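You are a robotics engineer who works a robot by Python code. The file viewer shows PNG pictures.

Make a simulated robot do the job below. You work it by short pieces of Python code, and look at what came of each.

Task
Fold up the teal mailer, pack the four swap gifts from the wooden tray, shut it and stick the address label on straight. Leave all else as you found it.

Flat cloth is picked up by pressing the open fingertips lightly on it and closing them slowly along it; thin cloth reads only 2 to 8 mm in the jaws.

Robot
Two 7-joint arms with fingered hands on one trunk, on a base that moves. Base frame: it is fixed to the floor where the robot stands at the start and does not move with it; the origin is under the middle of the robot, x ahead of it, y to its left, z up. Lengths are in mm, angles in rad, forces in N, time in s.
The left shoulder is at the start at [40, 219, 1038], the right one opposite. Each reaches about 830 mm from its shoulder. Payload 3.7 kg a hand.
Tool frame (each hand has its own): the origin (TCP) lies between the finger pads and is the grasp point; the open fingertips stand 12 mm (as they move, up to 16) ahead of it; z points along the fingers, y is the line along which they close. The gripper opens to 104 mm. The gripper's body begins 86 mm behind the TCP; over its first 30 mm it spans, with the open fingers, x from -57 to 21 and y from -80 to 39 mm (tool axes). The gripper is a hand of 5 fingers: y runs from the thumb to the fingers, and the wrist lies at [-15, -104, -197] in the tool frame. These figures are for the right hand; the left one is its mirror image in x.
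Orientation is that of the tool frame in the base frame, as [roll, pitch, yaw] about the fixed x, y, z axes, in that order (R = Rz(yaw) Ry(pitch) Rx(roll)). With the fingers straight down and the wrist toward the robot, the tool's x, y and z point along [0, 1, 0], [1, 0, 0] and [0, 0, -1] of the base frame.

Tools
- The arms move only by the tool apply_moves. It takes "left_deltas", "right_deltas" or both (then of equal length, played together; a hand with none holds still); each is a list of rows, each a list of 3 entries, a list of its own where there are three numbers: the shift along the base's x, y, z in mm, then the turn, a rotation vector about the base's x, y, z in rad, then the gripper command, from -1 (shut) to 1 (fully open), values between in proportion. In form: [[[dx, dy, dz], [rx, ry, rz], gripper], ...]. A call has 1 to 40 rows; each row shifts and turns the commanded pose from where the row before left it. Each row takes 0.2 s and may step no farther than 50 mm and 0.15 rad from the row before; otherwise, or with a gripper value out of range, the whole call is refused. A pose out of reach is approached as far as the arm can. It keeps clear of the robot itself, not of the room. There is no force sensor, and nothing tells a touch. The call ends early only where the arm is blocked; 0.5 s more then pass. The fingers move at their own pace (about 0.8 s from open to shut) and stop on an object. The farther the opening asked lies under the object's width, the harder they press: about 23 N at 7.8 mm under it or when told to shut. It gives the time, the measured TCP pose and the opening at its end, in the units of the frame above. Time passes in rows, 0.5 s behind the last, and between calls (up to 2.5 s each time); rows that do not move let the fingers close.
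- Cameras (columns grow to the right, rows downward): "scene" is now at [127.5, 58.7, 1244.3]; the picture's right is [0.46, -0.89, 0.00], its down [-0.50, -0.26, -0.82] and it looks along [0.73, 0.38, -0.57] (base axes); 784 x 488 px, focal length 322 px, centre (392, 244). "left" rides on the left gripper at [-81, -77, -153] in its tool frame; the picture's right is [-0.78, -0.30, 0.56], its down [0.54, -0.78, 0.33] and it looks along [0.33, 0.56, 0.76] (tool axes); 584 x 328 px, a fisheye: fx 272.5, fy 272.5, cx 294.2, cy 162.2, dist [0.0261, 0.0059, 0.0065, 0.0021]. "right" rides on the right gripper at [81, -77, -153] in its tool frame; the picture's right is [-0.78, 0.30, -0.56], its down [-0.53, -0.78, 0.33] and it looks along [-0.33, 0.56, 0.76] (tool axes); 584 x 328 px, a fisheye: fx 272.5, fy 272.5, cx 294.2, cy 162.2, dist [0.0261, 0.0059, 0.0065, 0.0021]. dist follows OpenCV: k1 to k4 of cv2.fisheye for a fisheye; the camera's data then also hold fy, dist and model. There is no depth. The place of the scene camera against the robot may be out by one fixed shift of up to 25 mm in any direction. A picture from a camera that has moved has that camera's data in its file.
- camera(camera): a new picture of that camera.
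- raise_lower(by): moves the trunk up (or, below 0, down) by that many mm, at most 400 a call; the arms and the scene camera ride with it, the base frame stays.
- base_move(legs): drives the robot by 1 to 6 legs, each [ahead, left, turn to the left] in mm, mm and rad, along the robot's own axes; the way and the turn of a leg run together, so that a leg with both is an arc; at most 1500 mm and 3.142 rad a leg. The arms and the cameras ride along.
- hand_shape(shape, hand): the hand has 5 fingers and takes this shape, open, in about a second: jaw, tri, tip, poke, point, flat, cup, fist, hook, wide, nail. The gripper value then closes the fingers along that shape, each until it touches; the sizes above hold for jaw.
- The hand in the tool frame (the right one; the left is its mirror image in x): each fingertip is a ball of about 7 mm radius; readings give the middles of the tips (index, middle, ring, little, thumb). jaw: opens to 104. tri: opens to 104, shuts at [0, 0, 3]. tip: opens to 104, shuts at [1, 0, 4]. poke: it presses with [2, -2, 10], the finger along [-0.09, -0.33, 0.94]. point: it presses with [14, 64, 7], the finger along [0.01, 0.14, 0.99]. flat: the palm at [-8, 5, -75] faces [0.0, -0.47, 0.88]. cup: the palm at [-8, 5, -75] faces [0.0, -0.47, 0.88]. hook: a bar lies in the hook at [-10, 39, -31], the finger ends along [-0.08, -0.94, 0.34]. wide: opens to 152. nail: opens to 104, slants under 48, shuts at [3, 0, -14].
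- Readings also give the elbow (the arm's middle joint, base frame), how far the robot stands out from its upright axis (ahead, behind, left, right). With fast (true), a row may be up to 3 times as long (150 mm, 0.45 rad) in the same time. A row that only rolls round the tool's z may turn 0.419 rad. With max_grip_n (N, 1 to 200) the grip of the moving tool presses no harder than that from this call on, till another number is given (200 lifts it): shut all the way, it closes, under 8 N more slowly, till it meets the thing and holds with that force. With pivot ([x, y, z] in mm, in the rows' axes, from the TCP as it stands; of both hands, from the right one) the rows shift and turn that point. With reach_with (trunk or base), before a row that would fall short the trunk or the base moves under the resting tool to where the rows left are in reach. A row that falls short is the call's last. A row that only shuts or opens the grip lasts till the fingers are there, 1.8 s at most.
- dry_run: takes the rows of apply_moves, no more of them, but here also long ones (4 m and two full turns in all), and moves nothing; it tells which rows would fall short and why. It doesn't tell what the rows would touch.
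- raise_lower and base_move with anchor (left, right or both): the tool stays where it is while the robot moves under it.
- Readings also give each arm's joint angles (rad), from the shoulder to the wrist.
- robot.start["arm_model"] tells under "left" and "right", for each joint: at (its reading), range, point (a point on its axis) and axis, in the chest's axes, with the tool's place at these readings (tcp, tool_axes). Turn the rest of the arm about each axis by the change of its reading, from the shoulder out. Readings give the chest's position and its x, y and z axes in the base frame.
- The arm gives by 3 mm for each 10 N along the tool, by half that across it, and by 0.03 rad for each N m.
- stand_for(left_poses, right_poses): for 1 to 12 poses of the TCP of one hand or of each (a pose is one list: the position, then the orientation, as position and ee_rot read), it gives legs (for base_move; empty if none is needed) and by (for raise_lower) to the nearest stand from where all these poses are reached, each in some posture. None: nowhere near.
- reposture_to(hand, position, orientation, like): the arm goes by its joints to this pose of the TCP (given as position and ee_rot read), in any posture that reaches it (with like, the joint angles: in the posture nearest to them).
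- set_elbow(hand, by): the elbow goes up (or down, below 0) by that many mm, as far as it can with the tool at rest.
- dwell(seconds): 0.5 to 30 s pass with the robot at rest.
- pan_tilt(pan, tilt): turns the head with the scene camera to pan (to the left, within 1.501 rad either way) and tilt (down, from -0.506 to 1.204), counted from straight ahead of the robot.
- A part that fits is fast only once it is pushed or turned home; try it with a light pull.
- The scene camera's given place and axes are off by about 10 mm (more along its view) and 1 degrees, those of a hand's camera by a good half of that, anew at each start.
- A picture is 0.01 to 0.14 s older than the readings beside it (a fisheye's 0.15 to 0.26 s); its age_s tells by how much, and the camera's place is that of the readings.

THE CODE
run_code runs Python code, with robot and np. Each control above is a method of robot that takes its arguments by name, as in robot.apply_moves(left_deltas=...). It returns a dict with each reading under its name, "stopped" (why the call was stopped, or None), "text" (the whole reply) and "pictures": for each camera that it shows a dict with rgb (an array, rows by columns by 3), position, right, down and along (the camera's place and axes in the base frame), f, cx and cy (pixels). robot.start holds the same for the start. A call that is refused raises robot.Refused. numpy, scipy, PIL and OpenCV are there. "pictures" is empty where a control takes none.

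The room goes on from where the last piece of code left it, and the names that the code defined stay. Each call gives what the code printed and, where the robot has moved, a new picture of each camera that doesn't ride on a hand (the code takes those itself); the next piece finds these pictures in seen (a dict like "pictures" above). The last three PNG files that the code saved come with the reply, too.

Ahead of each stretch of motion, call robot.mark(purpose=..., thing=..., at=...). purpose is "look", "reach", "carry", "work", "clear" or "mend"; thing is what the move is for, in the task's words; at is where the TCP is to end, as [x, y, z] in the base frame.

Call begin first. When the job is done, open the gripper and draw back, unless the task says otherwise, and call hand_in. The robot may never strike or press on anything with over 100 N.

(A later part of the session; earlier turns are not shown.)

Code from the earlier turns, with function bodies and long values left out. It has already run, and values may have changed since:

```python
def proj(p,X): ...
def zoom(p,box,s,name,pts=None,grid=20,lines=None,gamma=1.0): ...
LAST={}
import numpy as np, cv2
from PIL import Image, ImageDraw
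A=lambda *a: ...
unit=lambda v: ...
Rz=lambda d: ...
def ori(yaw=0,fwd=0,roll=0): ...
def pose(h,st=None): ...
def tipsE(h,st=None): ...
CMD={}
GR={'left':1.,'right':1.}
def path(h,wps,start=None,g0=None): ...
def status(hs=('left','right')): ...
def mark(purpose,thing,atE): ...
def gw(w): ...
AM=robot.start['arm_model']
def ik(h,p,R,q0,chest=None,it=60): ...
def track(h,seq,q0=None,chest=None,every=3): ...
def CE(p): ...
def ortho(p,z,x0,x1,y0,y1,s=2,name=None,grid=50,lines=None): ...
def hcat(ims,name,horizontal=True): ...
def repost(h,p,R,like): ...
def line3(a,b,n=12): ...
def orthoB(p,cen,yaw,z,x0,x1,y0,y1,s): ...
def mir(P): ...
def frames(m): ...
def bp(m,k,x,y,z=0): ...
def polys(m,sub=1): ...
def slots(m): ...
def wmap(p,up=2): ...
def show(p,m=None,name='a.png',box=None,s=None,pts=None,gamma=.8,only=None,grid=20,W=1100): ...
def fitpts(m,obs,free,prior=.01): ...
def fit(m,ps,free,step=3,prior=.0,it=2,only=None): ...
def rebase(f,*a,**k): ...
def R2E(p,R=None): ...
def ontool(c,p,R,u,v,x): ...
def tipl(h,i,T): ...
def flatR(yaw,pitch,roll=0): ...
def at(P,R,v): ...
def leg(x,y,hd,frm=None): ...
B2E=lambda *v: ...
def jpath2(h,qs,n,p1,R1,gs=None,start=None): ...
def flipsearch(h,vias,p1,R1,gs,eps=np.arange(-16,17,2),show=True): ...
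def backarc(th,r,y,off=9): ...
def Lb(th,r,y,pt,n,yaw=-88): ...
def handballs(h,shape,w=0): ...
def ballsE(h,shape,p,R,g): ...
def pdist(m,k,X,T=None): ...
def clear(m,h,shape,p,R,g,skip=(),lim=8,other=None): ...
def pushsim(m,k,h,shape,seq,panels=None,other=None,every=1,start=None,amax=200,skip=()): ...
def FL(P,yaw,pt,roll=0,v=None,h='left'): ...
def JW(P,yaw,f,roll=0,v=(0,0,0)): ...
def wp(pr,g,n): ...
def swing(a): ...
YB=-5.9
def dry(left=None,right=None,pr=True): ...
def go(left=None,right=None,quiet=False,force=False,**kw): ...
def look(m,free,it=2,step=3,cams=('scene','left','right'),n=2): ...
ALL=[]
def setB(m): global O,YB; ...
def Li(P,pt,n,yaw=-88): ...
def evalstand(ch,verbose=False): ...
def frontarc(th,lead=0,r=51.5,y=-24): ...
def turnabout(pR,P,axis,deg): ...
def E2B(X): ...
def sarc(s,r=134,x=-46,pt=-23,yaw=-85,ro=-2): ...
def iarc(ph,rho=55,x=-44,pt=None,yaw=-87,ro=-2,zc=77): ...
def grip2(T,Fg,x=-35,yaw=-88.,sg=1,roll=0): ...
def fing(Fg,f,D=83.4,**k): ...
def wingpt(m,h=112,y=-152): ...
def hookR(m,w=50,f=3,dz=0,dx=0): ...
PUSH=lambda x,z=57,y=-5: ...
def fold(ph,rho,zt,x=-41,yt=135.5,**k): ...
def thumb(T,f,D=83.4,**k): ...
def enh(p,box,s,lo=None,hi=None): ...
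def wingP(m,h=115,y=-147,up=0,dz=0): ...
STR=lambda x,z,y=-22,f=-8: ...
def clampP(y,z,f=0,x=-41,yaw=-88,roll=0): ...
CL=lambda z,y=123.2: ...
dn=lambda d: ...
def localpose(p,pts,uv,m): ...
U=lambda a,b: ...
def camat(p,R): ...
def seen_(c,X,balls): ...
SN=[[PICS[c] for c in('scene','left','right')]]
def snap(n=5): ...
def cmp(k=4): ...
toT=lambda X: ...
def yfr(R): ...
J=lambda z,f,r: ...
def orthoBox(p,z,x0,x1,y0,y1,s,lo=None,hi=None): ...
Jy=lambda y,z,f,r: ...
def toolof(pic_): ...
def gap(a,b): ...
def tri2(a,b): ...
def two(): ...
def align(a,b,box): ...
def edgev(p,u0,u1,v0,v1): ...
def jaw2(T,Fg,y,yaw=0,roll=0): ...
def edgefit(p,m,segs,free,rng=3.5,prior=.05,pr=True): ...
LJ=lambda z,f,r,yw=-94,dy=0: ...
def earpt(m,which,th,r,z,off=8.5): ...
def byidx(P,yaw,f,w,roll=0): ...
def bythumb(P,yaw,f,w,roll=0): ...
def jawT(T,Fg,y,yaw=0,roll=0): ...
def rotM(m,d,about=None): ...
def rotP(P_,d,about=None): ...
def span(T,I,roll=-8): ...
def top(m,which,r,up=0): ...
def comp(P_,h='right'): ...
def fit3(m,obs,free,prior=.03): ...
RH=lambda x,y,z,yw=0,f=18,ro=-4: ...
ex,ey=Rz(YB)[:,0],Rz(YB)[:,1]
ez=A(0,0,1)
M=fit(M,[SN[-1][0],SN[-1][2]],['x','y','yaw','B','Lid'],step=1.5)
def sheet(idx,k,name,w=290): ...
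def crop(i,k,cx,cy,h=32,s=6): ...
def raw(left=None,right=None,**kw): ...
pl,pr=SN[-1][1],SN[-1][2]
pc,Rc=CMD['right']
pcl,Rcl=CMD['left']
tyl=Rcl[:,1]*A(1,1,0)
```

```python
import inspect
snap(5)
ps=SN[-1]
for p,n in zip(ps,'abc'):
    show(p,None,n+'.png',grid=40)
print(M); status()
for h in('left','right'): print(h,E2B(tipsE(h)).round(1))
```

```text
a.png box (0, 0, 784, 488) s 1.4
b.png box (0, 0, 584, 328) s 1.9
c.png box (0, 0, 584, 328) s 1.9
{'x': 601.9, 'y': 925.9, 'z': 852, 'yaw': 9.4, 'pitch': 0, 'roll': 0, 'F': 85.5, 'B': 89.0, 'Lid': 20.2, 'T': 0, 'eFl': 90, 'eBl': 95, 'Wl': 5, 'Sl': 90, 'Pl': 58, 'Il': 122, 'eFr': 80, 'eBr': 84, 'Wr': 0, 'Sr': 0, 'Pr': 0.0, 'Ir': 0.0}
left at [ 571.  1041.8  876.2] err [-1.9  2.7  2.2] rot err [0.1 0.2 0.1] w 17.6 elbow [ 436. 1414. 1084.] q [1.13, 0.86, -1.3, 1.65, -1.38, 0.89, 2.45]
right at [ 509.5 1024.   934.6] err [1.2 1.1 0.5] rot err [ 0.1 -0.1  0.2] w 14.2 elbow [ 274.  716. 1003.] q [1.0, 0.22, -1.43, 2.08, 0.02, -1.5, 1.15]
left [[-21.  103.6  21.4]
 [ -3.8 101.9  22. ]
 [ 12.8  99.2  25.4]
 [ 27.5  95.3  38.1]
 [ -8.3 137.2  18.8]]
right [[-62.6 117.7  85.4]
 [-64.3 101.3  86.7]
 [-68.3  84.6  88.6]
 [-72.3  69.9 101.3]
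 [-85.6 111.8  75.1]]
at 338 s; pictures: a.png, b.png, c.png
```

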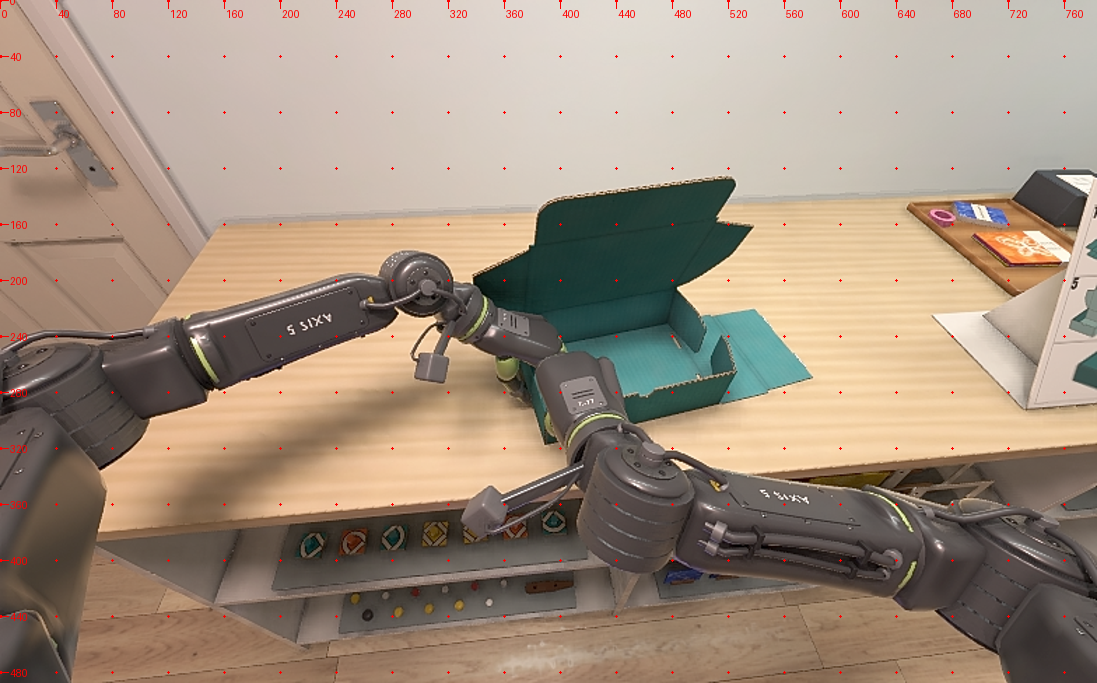

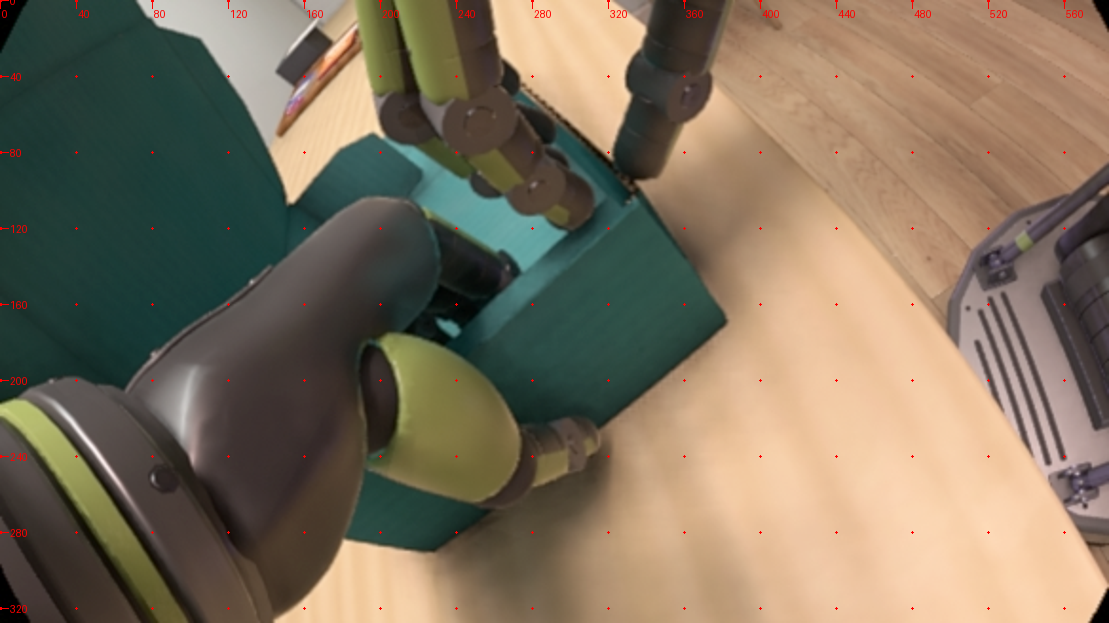

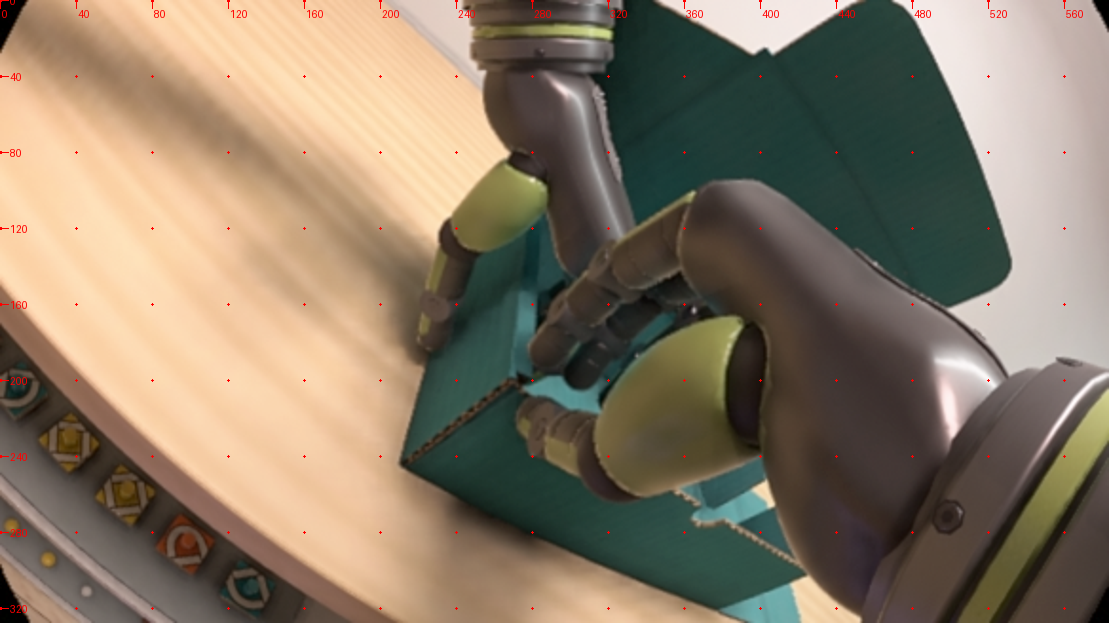

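```python
def vcam(h,p,R):
    "virtual hand camera (desk frame) for a tool pose"
    c=CE(SN[-1][1 if h=='left' else 2]); p0,R0=VC0[h]; q=dict(c); D=R@R0.T
    q['position']=p+D@(c['position']-p0)
    for k in('right','down','along'): q[k]=D@c[k]
    return q
VC0={h:pose(h) for h in('left','right')}; VCP={'left':CE(SN[-1][1]),'right':CE(SN[-1][2])}
def vcam(h,p,R):
    c=VCP[h]; p0,R0=VC0[h]; q=dict(c); D=R@R0.T
    q['position']=p+D@(c['position']-p0)
    for k in('right','down','along'): q[k]=D@c[k]
    return q
print(JW((0,0,0),0,0), B2E(0,0,0), yfr(CMD['right'][1]), E2B(CMD['right'][0]))
tg=np.array([B2E(-43,120,0),B2E(43,120,0),B2E(-70,120,70)])
for P,yw,f in [((-90,-60,130),45,15),((-80,-90,140),55,15),((-60,-120,140),60,10),((-100,-40,120),50,15),((-100,-100,130),60,15)]:
    p,R=JW(P,yw,f); c=vcam('right',p,R)
    q,e=ik('right',p,R,LAST['right_joint angles'])
    print(P,yw,f,'cam',E2B(c['position']).round(0),proj(c,tg).round(0).tolist(),'tcp',proj(c,p[None]).round(0),np.round(q,2),round(e,3),clear(M,'right','jaw',p,R,gw(20)))
print(AM['right']['range'])
```

```text
(array([601.9, 925.9, 852. ]), array([[-0.2,  1. ,  0. ],
       [ 1. ,  0.2,  0. ],
       [ 0. ,  0. , -1. ]])) [601.9 925.9 852. ] [ 0.2 25.6 -5. ] [-76.5 111.   82.1]
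(-90, -60, 130) 45 15 cam [-226.  -85.  250.] [[196.0, 112.0], [245.0, 114.0], [201.0, 72.0]] tcp [[296. 202.]] [ 1.4  0.8 -1.5  1.7  1.9 -0.8 -0.5] 0.001 []
(-80, -90, 140) 55 15 cam [-209. -138.  260.] [[205.0, 106.0], [253.0, 115.0], [210.0, 66.0]] tcp [[296. 202.]] [ 1.4  0.7 -1.4  1.5  2.1 -1.  -0.9] 0.0 []
(-60, -120, 140) 60 10 cam [-179. -170.  269.] [[211.0, 80.0], [259.0, 94.0], [216.0, 40.0]] tcp [[296. 202.]] [ 1.5  0.6 -1.4  1.2  2.1 -1.2 -1. ] 0.0 []
(-100, -40, 120) 50 15 cam [-233.  -77.  240.] [[220.0, 123.0], [269.0, 127.0], [229.0, 83.0]] tcp [[296. 202.]] [ 1.4  0.8 -1.5  1.7  1.9 -0.8 -0.6] 0.0 []
(-100, -100, 130) 60 15 cam [-224. -159.  250.] [[230.0, 104.0], [275.0, 117.0], [239.0, 65.0]] tcp [[296. 202.]] [ 1.4  0.8 -1.4  1.5  2.2 -1.  -1. ] 0.001 []
[[-1.15192, 2.96706], [-0.40143, 2.56563], [-2.56563, 2.56563], [0.03491, 2.51327], [-2.86234, 2.86234], [-2.00713, 2.00713], [-3.00197, 3.00197]]
at 338 s; pictures: none, as the robot has not moved
```

```python
p0,R0=CMD['right']
P1=(p0+A(0,0,14)+Rz(YB)@A(-3,-2,0),R0)
P2=JW((-90,70,120),10,24,-4); P3=JW((-100,-50,128),46,15)
sR=path('right',[(*P1,gw(20),2),(*P2,gw(26),3),(*P3,gw(40),6)])
for s in sR[::2]: print(clear(M,'right','jaw',*s,other=('left','jaw',*CMD['left'],GR['left'])))
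track('right',sR)
mark('clear','teal mailer',P3[0])
go(right=sR)
snap(5); ps=SN[-1]
show(ps[0],None,'a.png',box=(320,150,600,340)); show(ps[2],None,'b.png',box=(130,20,370,200)); show(ps[1],None,'c.png',box=(180,20,420,260))
```

```text
['F-thumb -3', 'Pl-index 6', 'Il-index 6', 'HANDS index-palm 24']
['HANDS index-palm 28']
[]
[]
[]
[]
2 [ 504. 1013.  957.] elb [ 274.  696. 1015.] wr [ 330.  974. 1092.] q [1.04, 0.28, -1.38, 2.14, 0.12, -1.47, 1.09] margin 0.37 j4 
5 [502. 964. 974.] elb [ 236.  624. 1052.] wr [ 348.  888. 1117.] q [1.12, 0.54, -1.29, 2.19, 0.47, -1.13, 0.87] margin 0.33 j4 
8 [506. 906. 979.] elb [ 198.  575. 1111.] wr [ 396.  790. 1135.] q [1.31, 0.77, -1.37, 2.0, 1.2, -0.73, 0.21] margin 0.51 j4 
10 [511. 860. 980.] elb [ 191.  569. 1122.] wr [ 437.  727. 1143.] q [1.35, 0.8, -1.36, 1.77, 1.79, -0.81, -0.46] margin 0.74 j4 
right at [509.3 861.6 979. ] err [-2.1  1.4 -1. ] rot err [0.5 0.2 0. ] w 39.6 elbow [ 187.  572. 1115.] q [1.31, 0.8, -1.3, 1.78, 1.77, -0.83, -0.46]
a.png box (320, 150, 600, 340) s 3.9
b.png box (130, 20, 370, 200) s 4.6
c.png box (180, 20, 420, 260) s 3.7
at 341 s; pictures: scene, a.png, b.png, c.png
```

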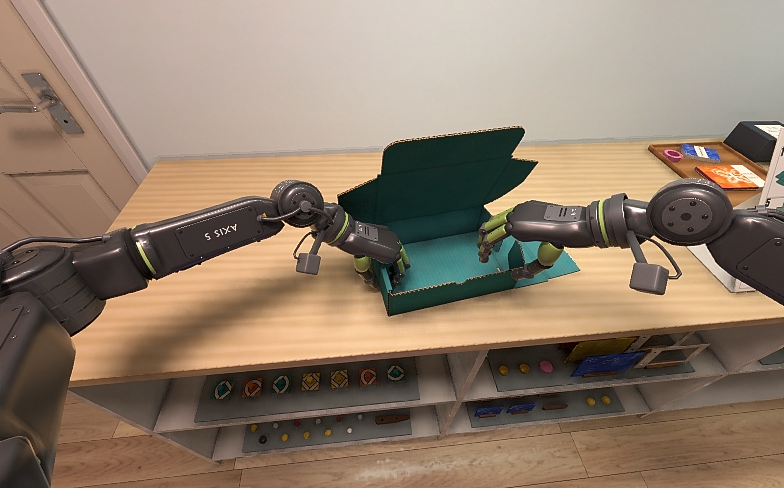

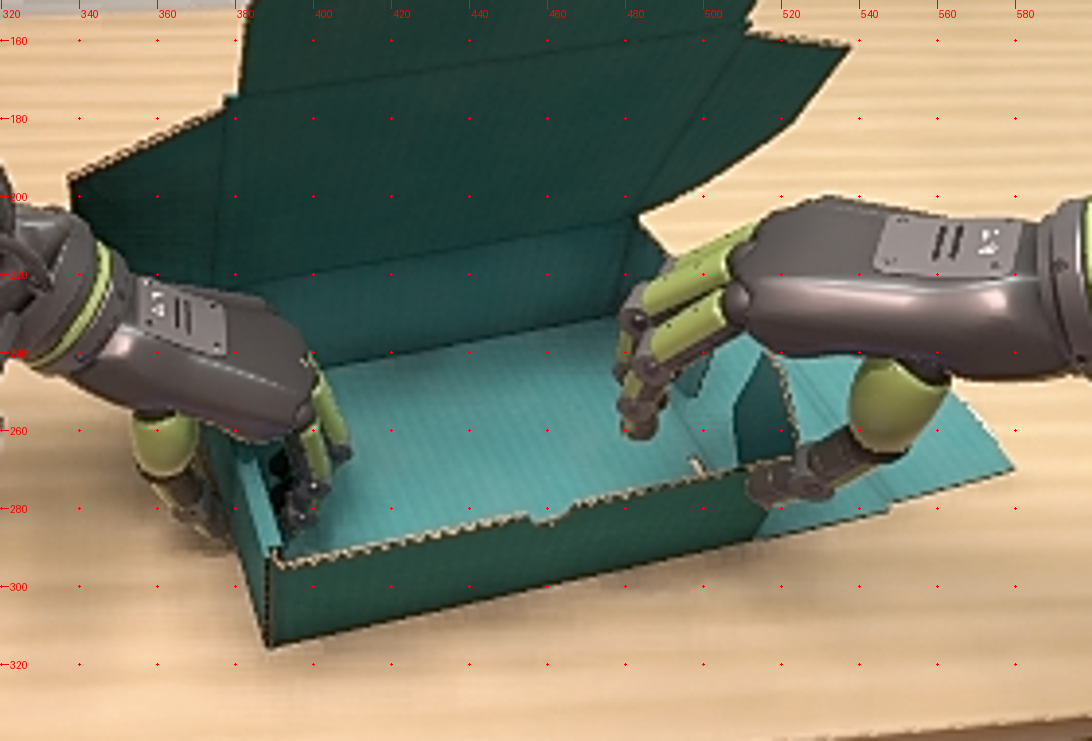

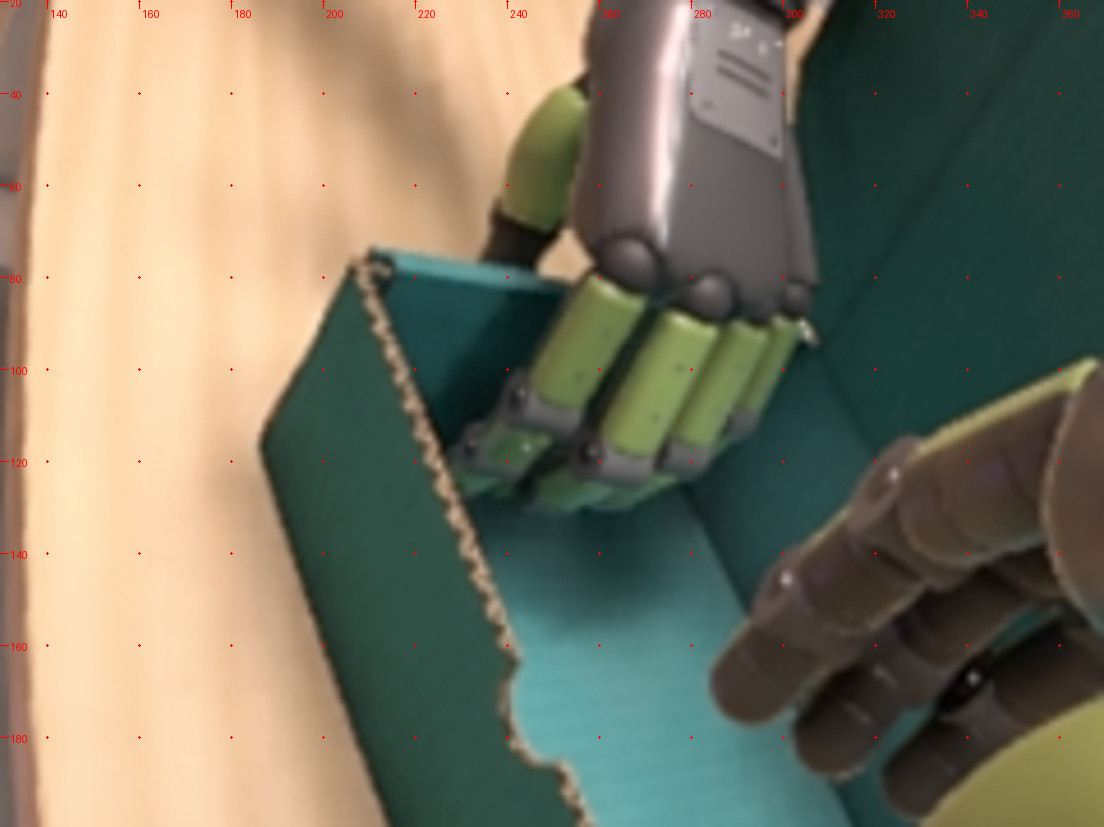

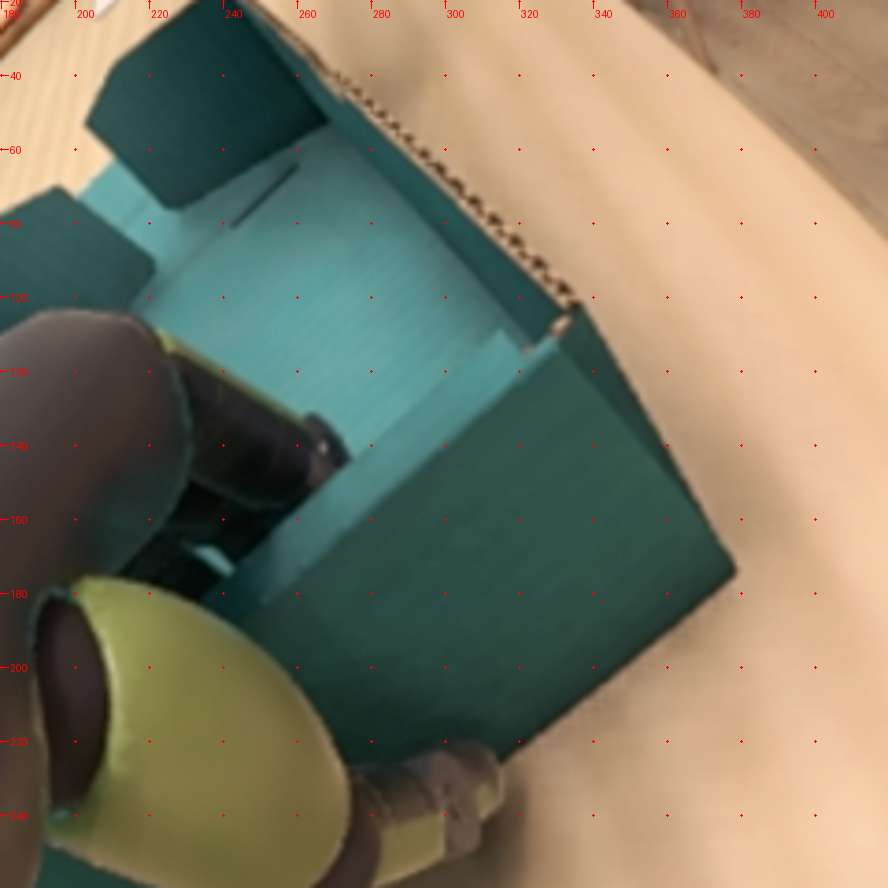

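```python
M.update(Pl=80,Il=100,F=87.5)
ims=[enh(ps[0],(370,245,420,320),12,0,150),enh(ps[2],(200,65,300,145),9,0,130)]
hcat(ims,'a.png')
show(ps[0],M,'b.png',box=(360,235,430,325),only=['Sl','Pl','Il','F','base'],gamma=.5)
show(ps[2],M,'c.png',box=(180,60,320,160),only=['Sl','Pl','Il','F','base'],gamma=.5)
print(E2B(tipsE('left')).round(1))
```

```text
b.png box (360, 235, 430, 325) s 9.8
c.png box (180, 60, 320, 160) s 7.9
[[-21.5 103.5  20.6]
 [ -4.2 100.8  21. ]
 [ 13.4  96.8  25.1]
 [ 27.2  94.9  38. ]
 [ -9.2 134.8  18.6]]
at 341 s; pictures: a.png, b.png, c.png
```

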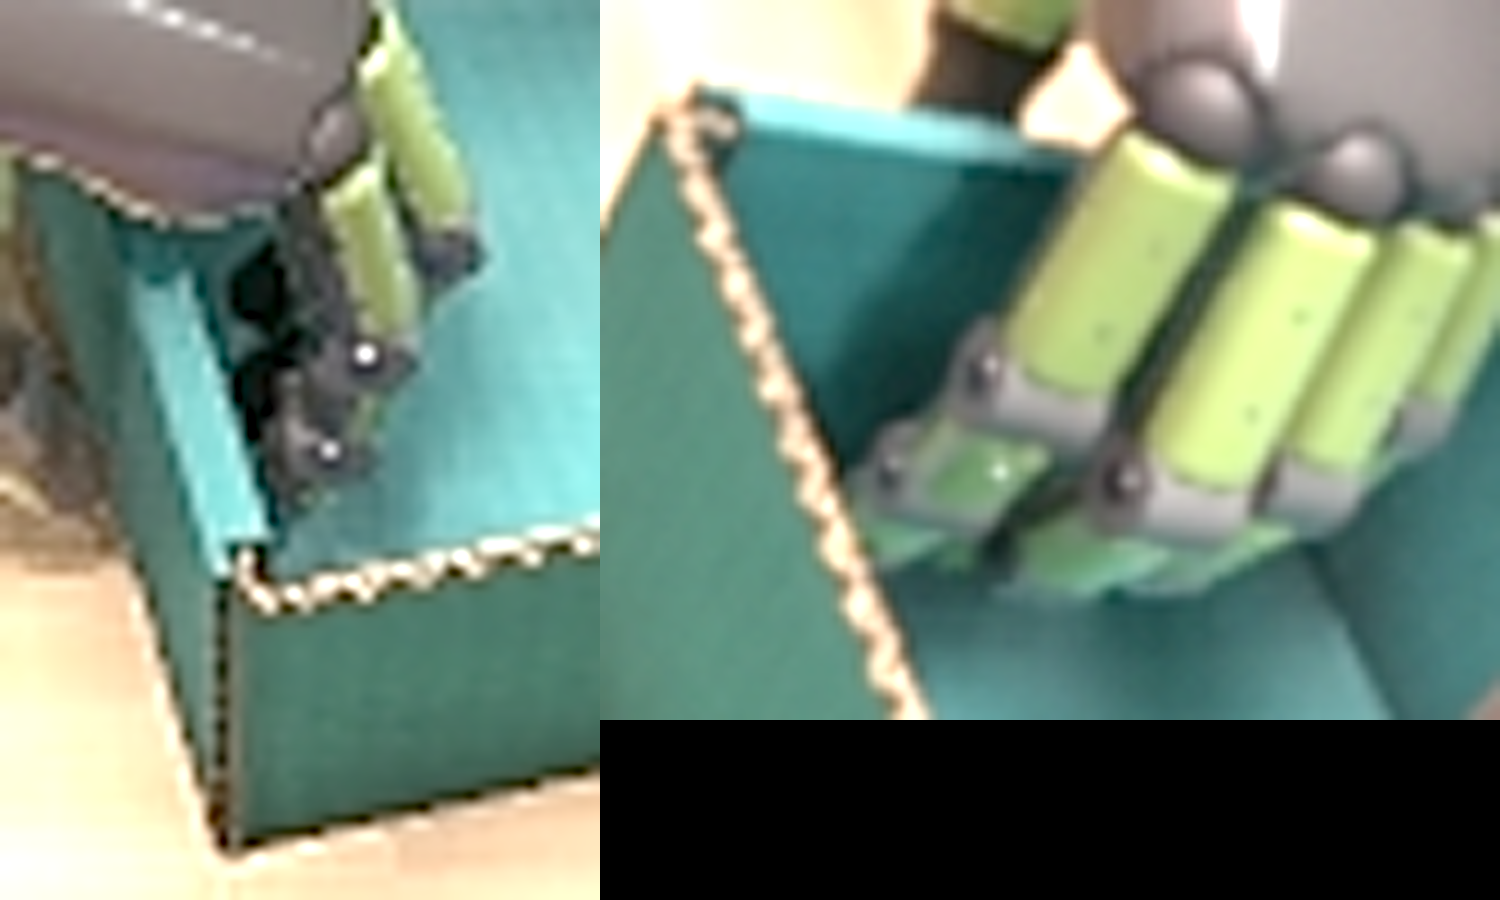

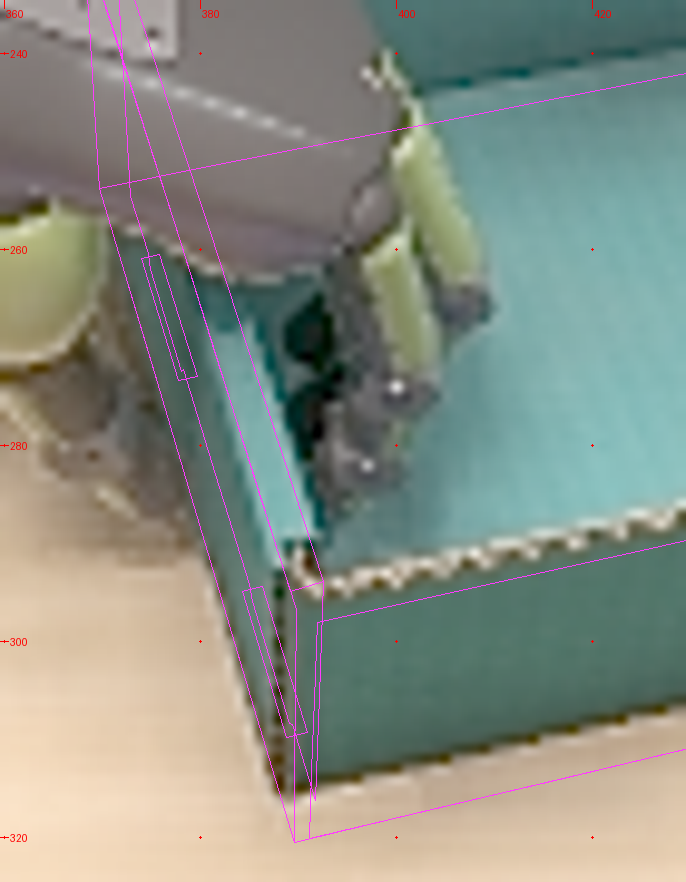

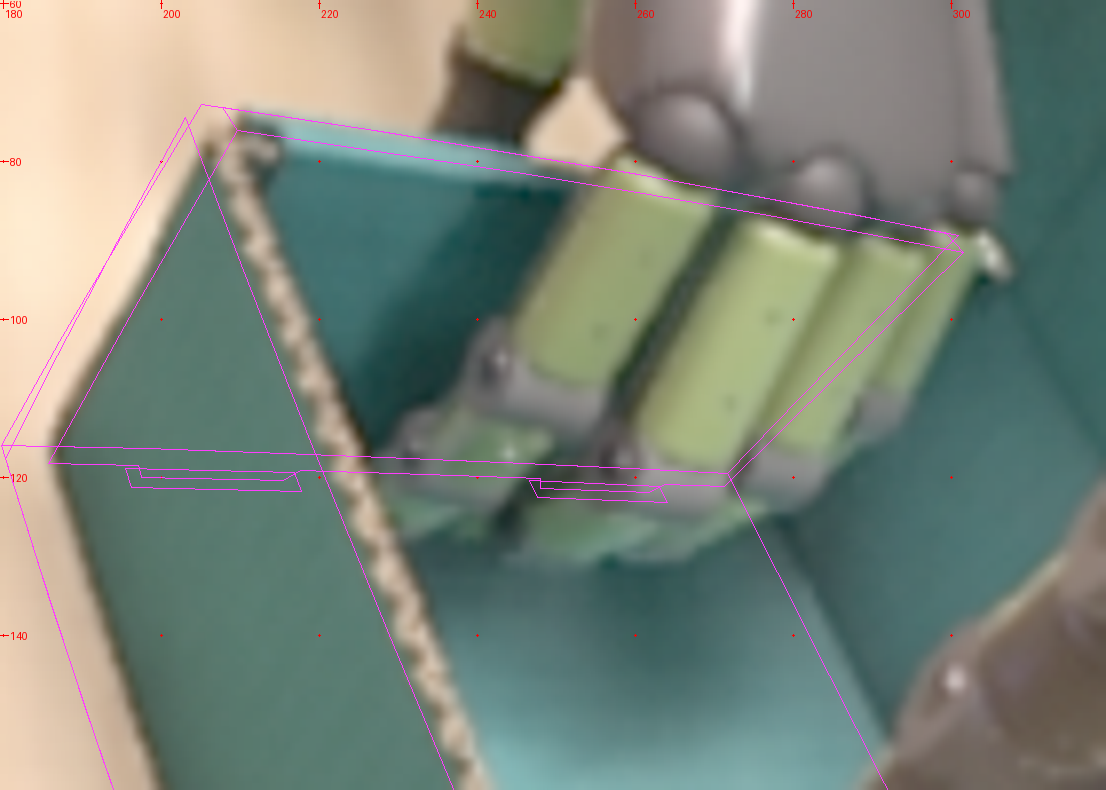

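```python
p0,R0=CMD['left']
P1=p0+A(0,0,30)
print(clear(M,'left','jaw',P1,R0,GR['left'],lim=12))
mark('clear','teal mailer',P1)
go(left=path('left',[(P1,R0,GR['left'],4)]))
snap(5); ps=SN[-1]
ims=[enh(ps[0],(370,245,420,320),10,0,170),enh(ps[2],(200,65,300,145),9,0,150)]
hcat(ims,'a.png')
show(ps[1],None,'c.png',box=(180,20,420,260))
```

```text
['Lid-palm 11', 'eFl-thumb 0', 'eBl-thumb 12', 'Wl-wrist -14', 'Sl-thumb -3', 'Pl-thumb 11', 'Il-thumb 5']
left at [ 570.3 1041.9  903.9] err [-2.6  2.7 -0.1] rot err [0.1 0.2 0.1] w 17.7 elbow [ 438. 1416. 1094.] q [1.18, 0.87, -1.28, 1.68, -1.37, 0.93, 2.49]
c.png box (180, 20, 420, 260) s 3.7
at 342 s; pictures: scene, a.png, c.png
```

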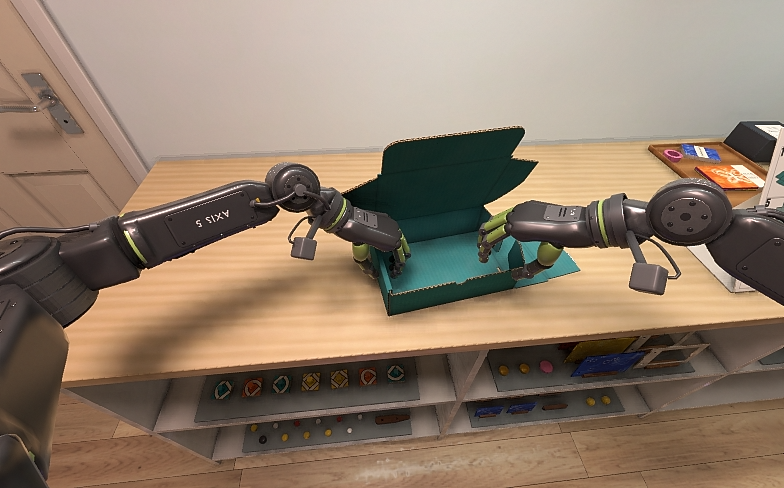

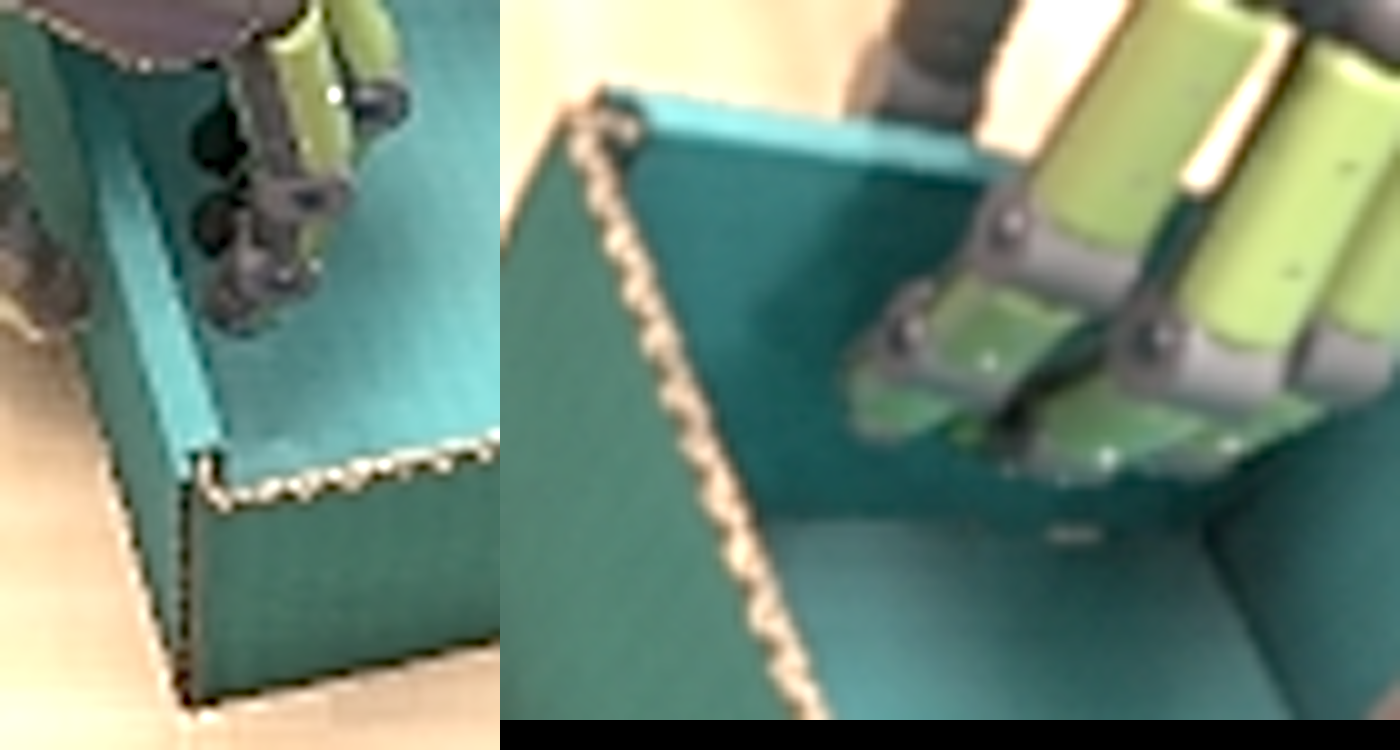

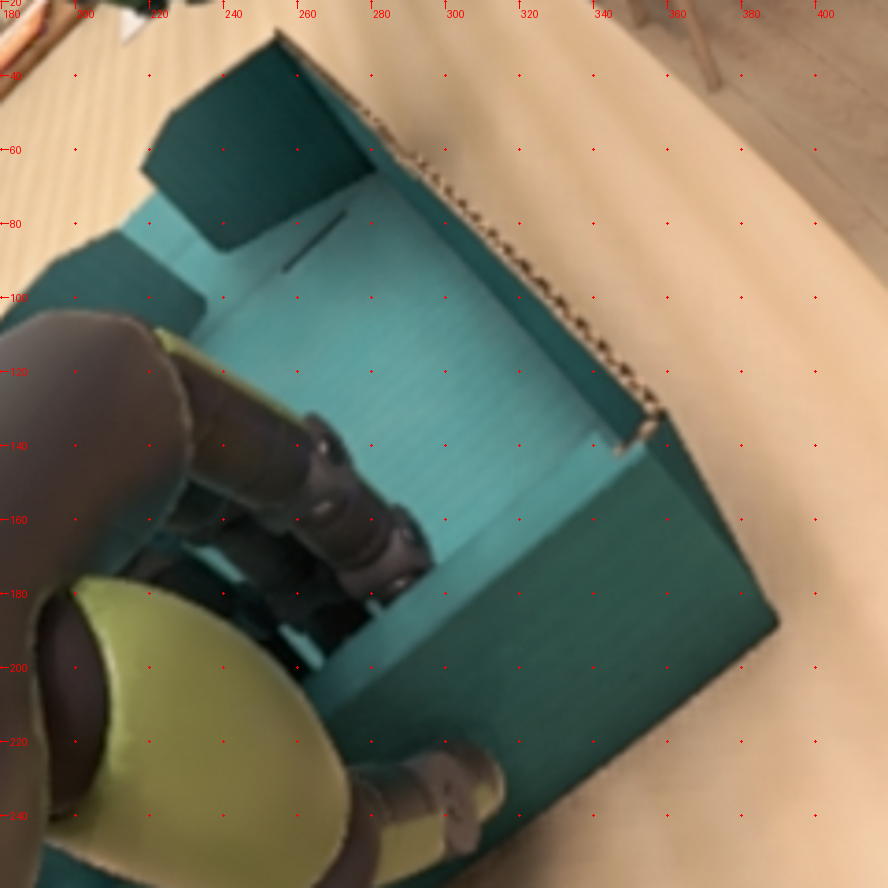

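```python
M.update(Pl=80,Il=100)
M=fit(M,ps,['x','y','yaw','Lid','F'],step=2)
show(ps[0],M,'a.png',box=(320,110,600,330))
ortho(ps[0],862,600,1080,-300,450,1.5,'b.png')
show(ps[2],M,'c.png',box=(150,0,480,260))
print(len(ALL),len(SN))
```

```text
{'x': 610.2, 'y': 927.1, 'yaw': 9.1, 'Lid': 20.7, 'F': 87.1}
a.png box (320, 110, 600, 330) s 3.9
c.png box (150, 0, 480, 260) s 3.3
92 35
at 342 s; pictures: a.png, b.png, c.png
```

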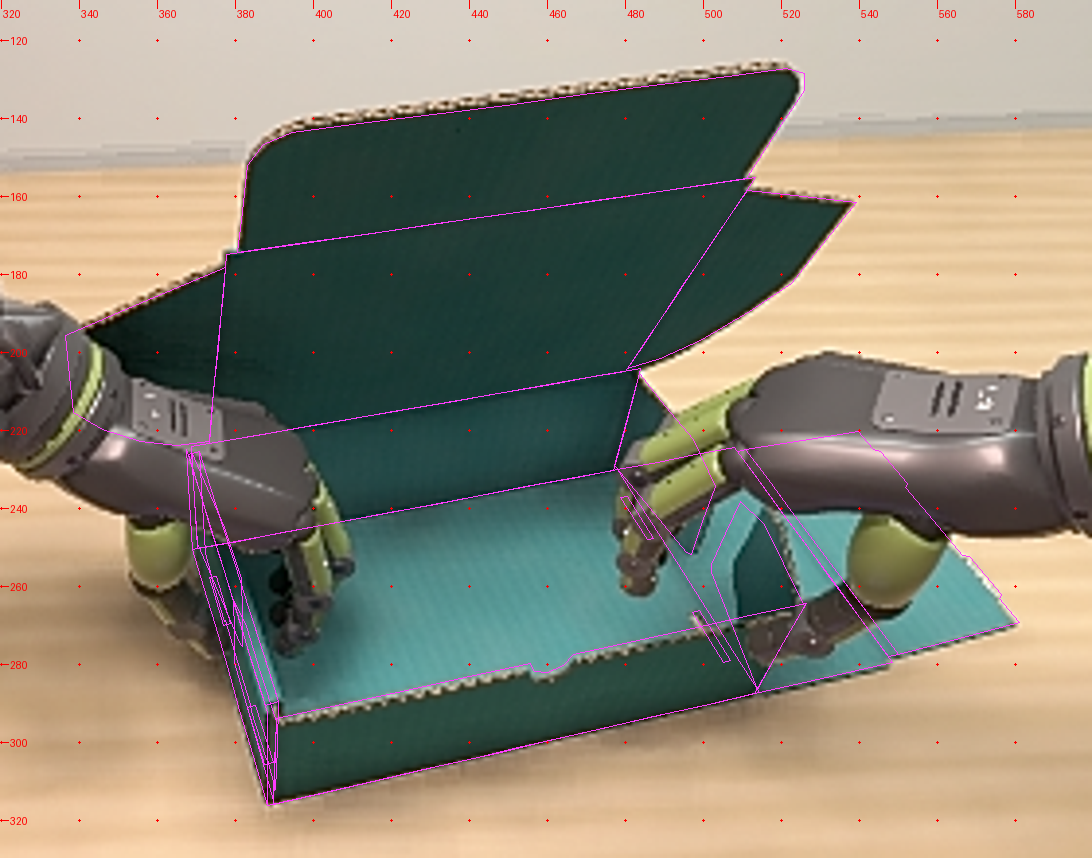

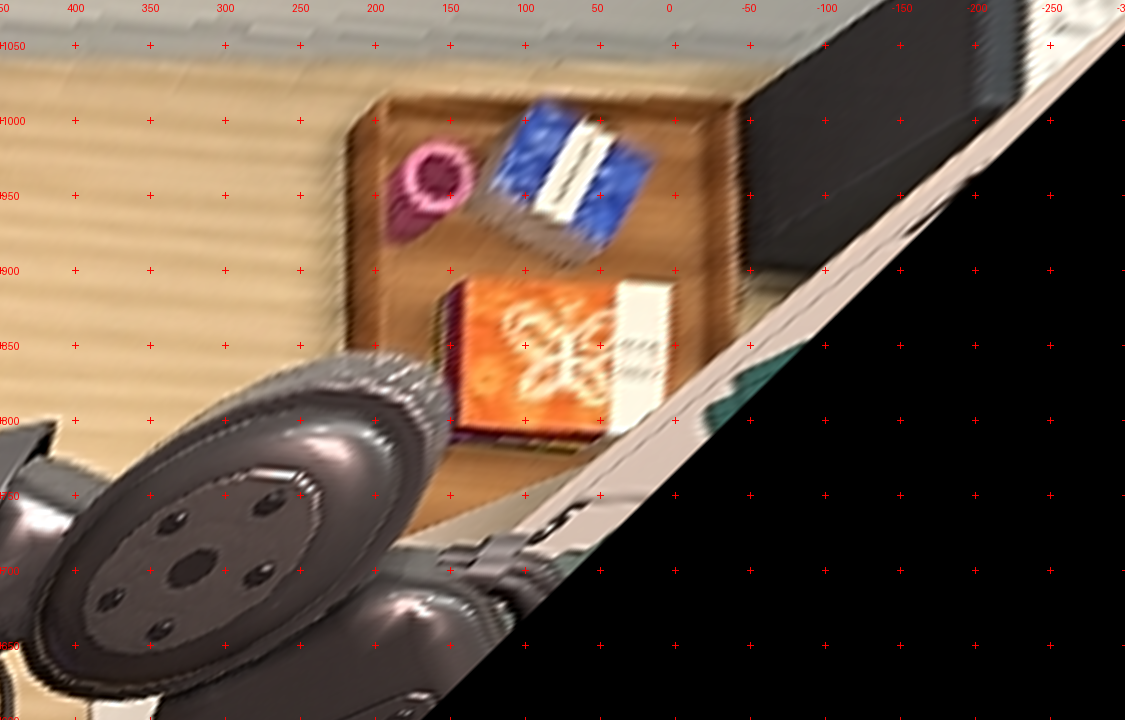

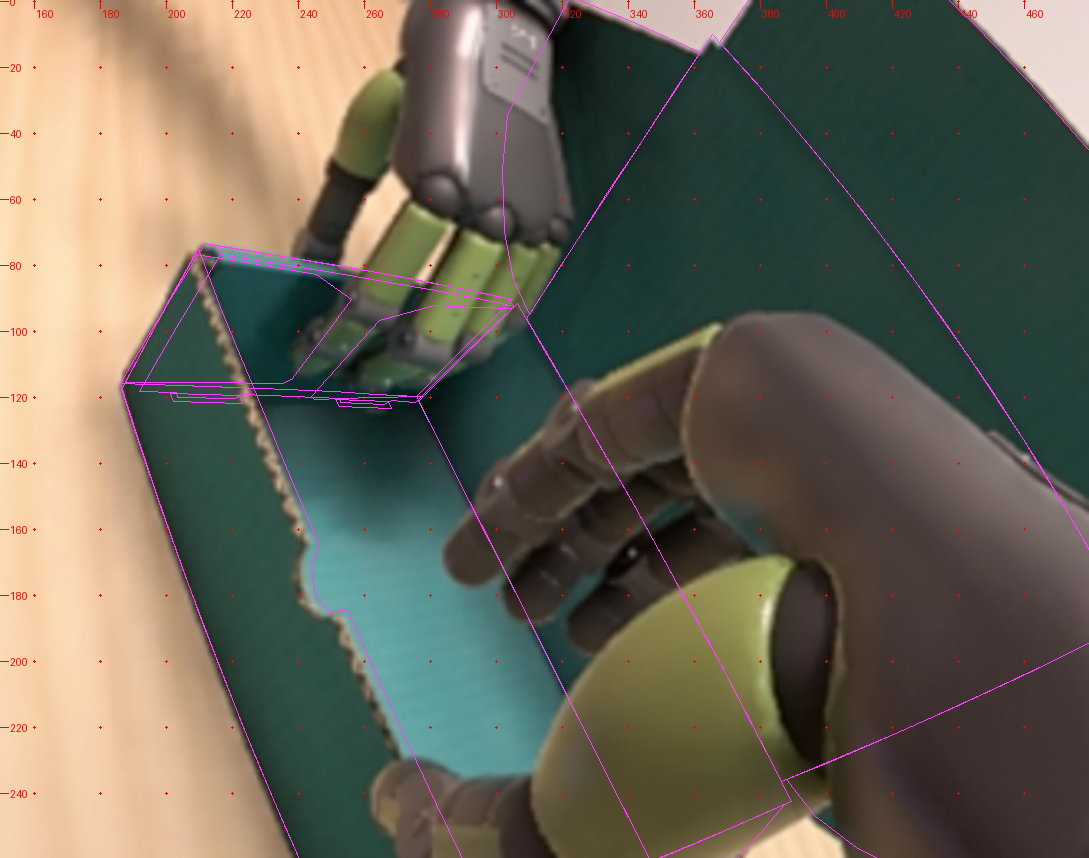

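```python
setB(M); M0=dict(M)
def tipsloc(w): return A(0,-7.5-w/2,3),A(6,7.5+w/2,4)
def RT(x0,u,z,f,w,yaw=90,roll=0):
    "right jaw by its thumb tip at box (x0,-u,z)"
    R=Rz(YB)@ori(yaw,f,roll); return B2E(x0,-u,z)-R@tipsloc(w)[0],R,gw(w)
def RTF(x0,T,Fg,yaw=90,roll=0):
    d=A(T[0]-Fg[0],Fg[1]-T[1]); return RT(x0,T[0],T[1],np.degrees(np.arctan2(d[1],d[0])),np.linalg.norm(d)-15,yaw,roll)
def onS(S,r,off=9): S=np.radians(S); return (126.3+r*np.cos(S)+off*np.sin(S), r*np.sin(S)-off*np.cos(S))
def onI(ph,s,off=9,S=90):
    a=np.radians(S); b=np.radians(S+ph*.31); c=np.radians(S+ph)
    return tuple(A(126.3,0)+75.2*A(np.cos(a),np.sin(a))+6.3*A(np.cos(b),np.sin(b))+s*A(np.cos(c),np.sin(c))+off*A(np.sin(c),-np.cos(c)))
def plan_right():
    W=[]
    W.append((RT(-22,300,-16,62,60),0,'pre'))
    W.append((RT(-22,265,-14,62,60),3,'under'))
    W.append((RT(-22,*onS(8,139),58,62),2,8))
    W.append((RT(-22,*onS(28,137),42,66),3,28))
    W.append((RT(-20,*onS(46,136),24,70),3,46))
    W.append((RT(6,*onS(53,136),18,70),2,53))
    W.append((RT(29,*onS(58,136),16,70),2,58))
    W.append((RT(29,*onS(72,136),18,66),3,72))
    W.append((RT(20,*onS(80,136),24,62),2,80))
    W.append((RT(-15,*onS(88,136),34,56),3,88))
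    W.append((RT(-18,*onI(25,54),46,56),3,(90,25)))
    W.append((RT(-18,*onI(48,54),56,56),2,(90,48)))
    W.append((RT(-18,*onI(68,54),62,58),2,(90,68)))
    W.append((RT(-14,116,110,66,62),2,(87,40)))
    W.append((RT(-10,136,88,68,62),2,(87,36)))
    W.append((RT(-6,135.3,66,68,61),2,(90,33)))
    for ph,s,zt,n in((60,50,62,3),(90,47,57,3),(120,47,49,3),(145,48,39,3),(165,51,30,3),(178,52,25,2)):
        W.append((RTF(-4,(135.3,zt),onI(ph,s)),n,(90,ph)))
    return W
Mt=dict(M,x=566,y=900,yaw=-35,F=90,B=88.5); setB(Mt)
W=plan_right()
Lp=(*JW((-81.5,30,47),-6,-17),gw(0))
for (p,R,g),n,st in W:
    m=dict(Mt)
    if isinstance(st,int): m['Sr']=st
    elif isinstance(st,tuple): m.update(Sr=st[0],Pr=st[1]*.31,Ir=st[1]*.69)
    if m['Sr']>=58: m['Lid']=3
    if m['Sr']>60: m.update(eFr=90,eBr=90)
    print(st,'f %.0f w %.0f'%(yfr(R)[1],(g+1)*52),E2B(p).round(0),clear(m,'right','jaw',p,R,g,other=('left','jaw',*Lp),lim=5))
setB(M)
```

```text
pre f 62 w 60 [ -22. -285.   19.] []
under f 62 w 60 [ -22. -250.   21.] ['Ir-thumb -0']
8 f 58 w 62 [ -22. -247.   45.] ['Ir-thumb -3']
28 f 42 w 66 [ -22. -223.   86.] ['Ir-thumb -4']
46 f 24 w 70 [ -20. -190.  112.] ['Ir-thumb -4']
53 f 18 w 70 [   6. -176.  119.] ['Wr-palm -10', 'Ir-thumb -4']
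58 f 16 w 70 [  29. -166.  125.] ['Wr-palm -4', 'Ir-thumb -3']
72 f 18 w 66 [  29. -139.  142.] ['Lid-little -1', 'Wr-little -4', 'Ir-thumb 1']
80 f 24 w 62 [  20. -125.  151.] ['Ir-thumb 0']
88 f 34 w 56 [ -15. -112.  158.] ['Ir-thumb 0']
(90, 25) f 46 w 56 [-18. -88. 162.] ['Ir-thumb 0']
(90, 48) f 56 w 56 [-18. -73. 155.] ['Ir-thumb 0']
(90, 68) f 62 w 58 [-18. -63. 143.] ['Ir-thumb 0']
(87, 40) f 66 w 62 [ -14. -103.  146.] ['Ir-thumb -2']
(87, 36) f 68 w 62 [ -10. -124.  125.] ['Pr-thumb 1', 'Ir-thumb 0']
(90, 33) f 68 w 61 [  -6. -124.  102.] ['eFr-thumb 5', 'Sr-thumb 0', 'Pr-thumb 5', 'Ir-middle 5']
(90, 60) f 46 w 57 [  -4. -113.   90.] ['eFr-thumb 4', 'Sr-thumb 0', 'Ir-index -1']
(90, 90) f 29 w 52 [  -4. -107.   76.] ['eFr-thumb 3', 'Sr-thumb 0', 'Ir-middle -1']
(90, 120) f 15 w 45 [  -4. -107.   60.] ['eFr-thumb 3', 'Sr-thumb 0', 'Ir-middle -0']
(90, 145) f 8 w 34 [  -4. -112.   45.] ['eFr-thumb 3', 'Sr-thumb 0', 'Ir-index -0']
(90, 165) f 4 w 21 [  -4. -118.   34.] ['eFr-thumb 3', 'Sr-thumb 0', 'Ir-index -0']
(90, 178) f 5 w 10 [  -4. -123.   29.] ['eFr-thumb 3', 'Sr-thumb 0', 'Ir-index 0']
at 342 s; pictures: none, as the robot has not moved
```

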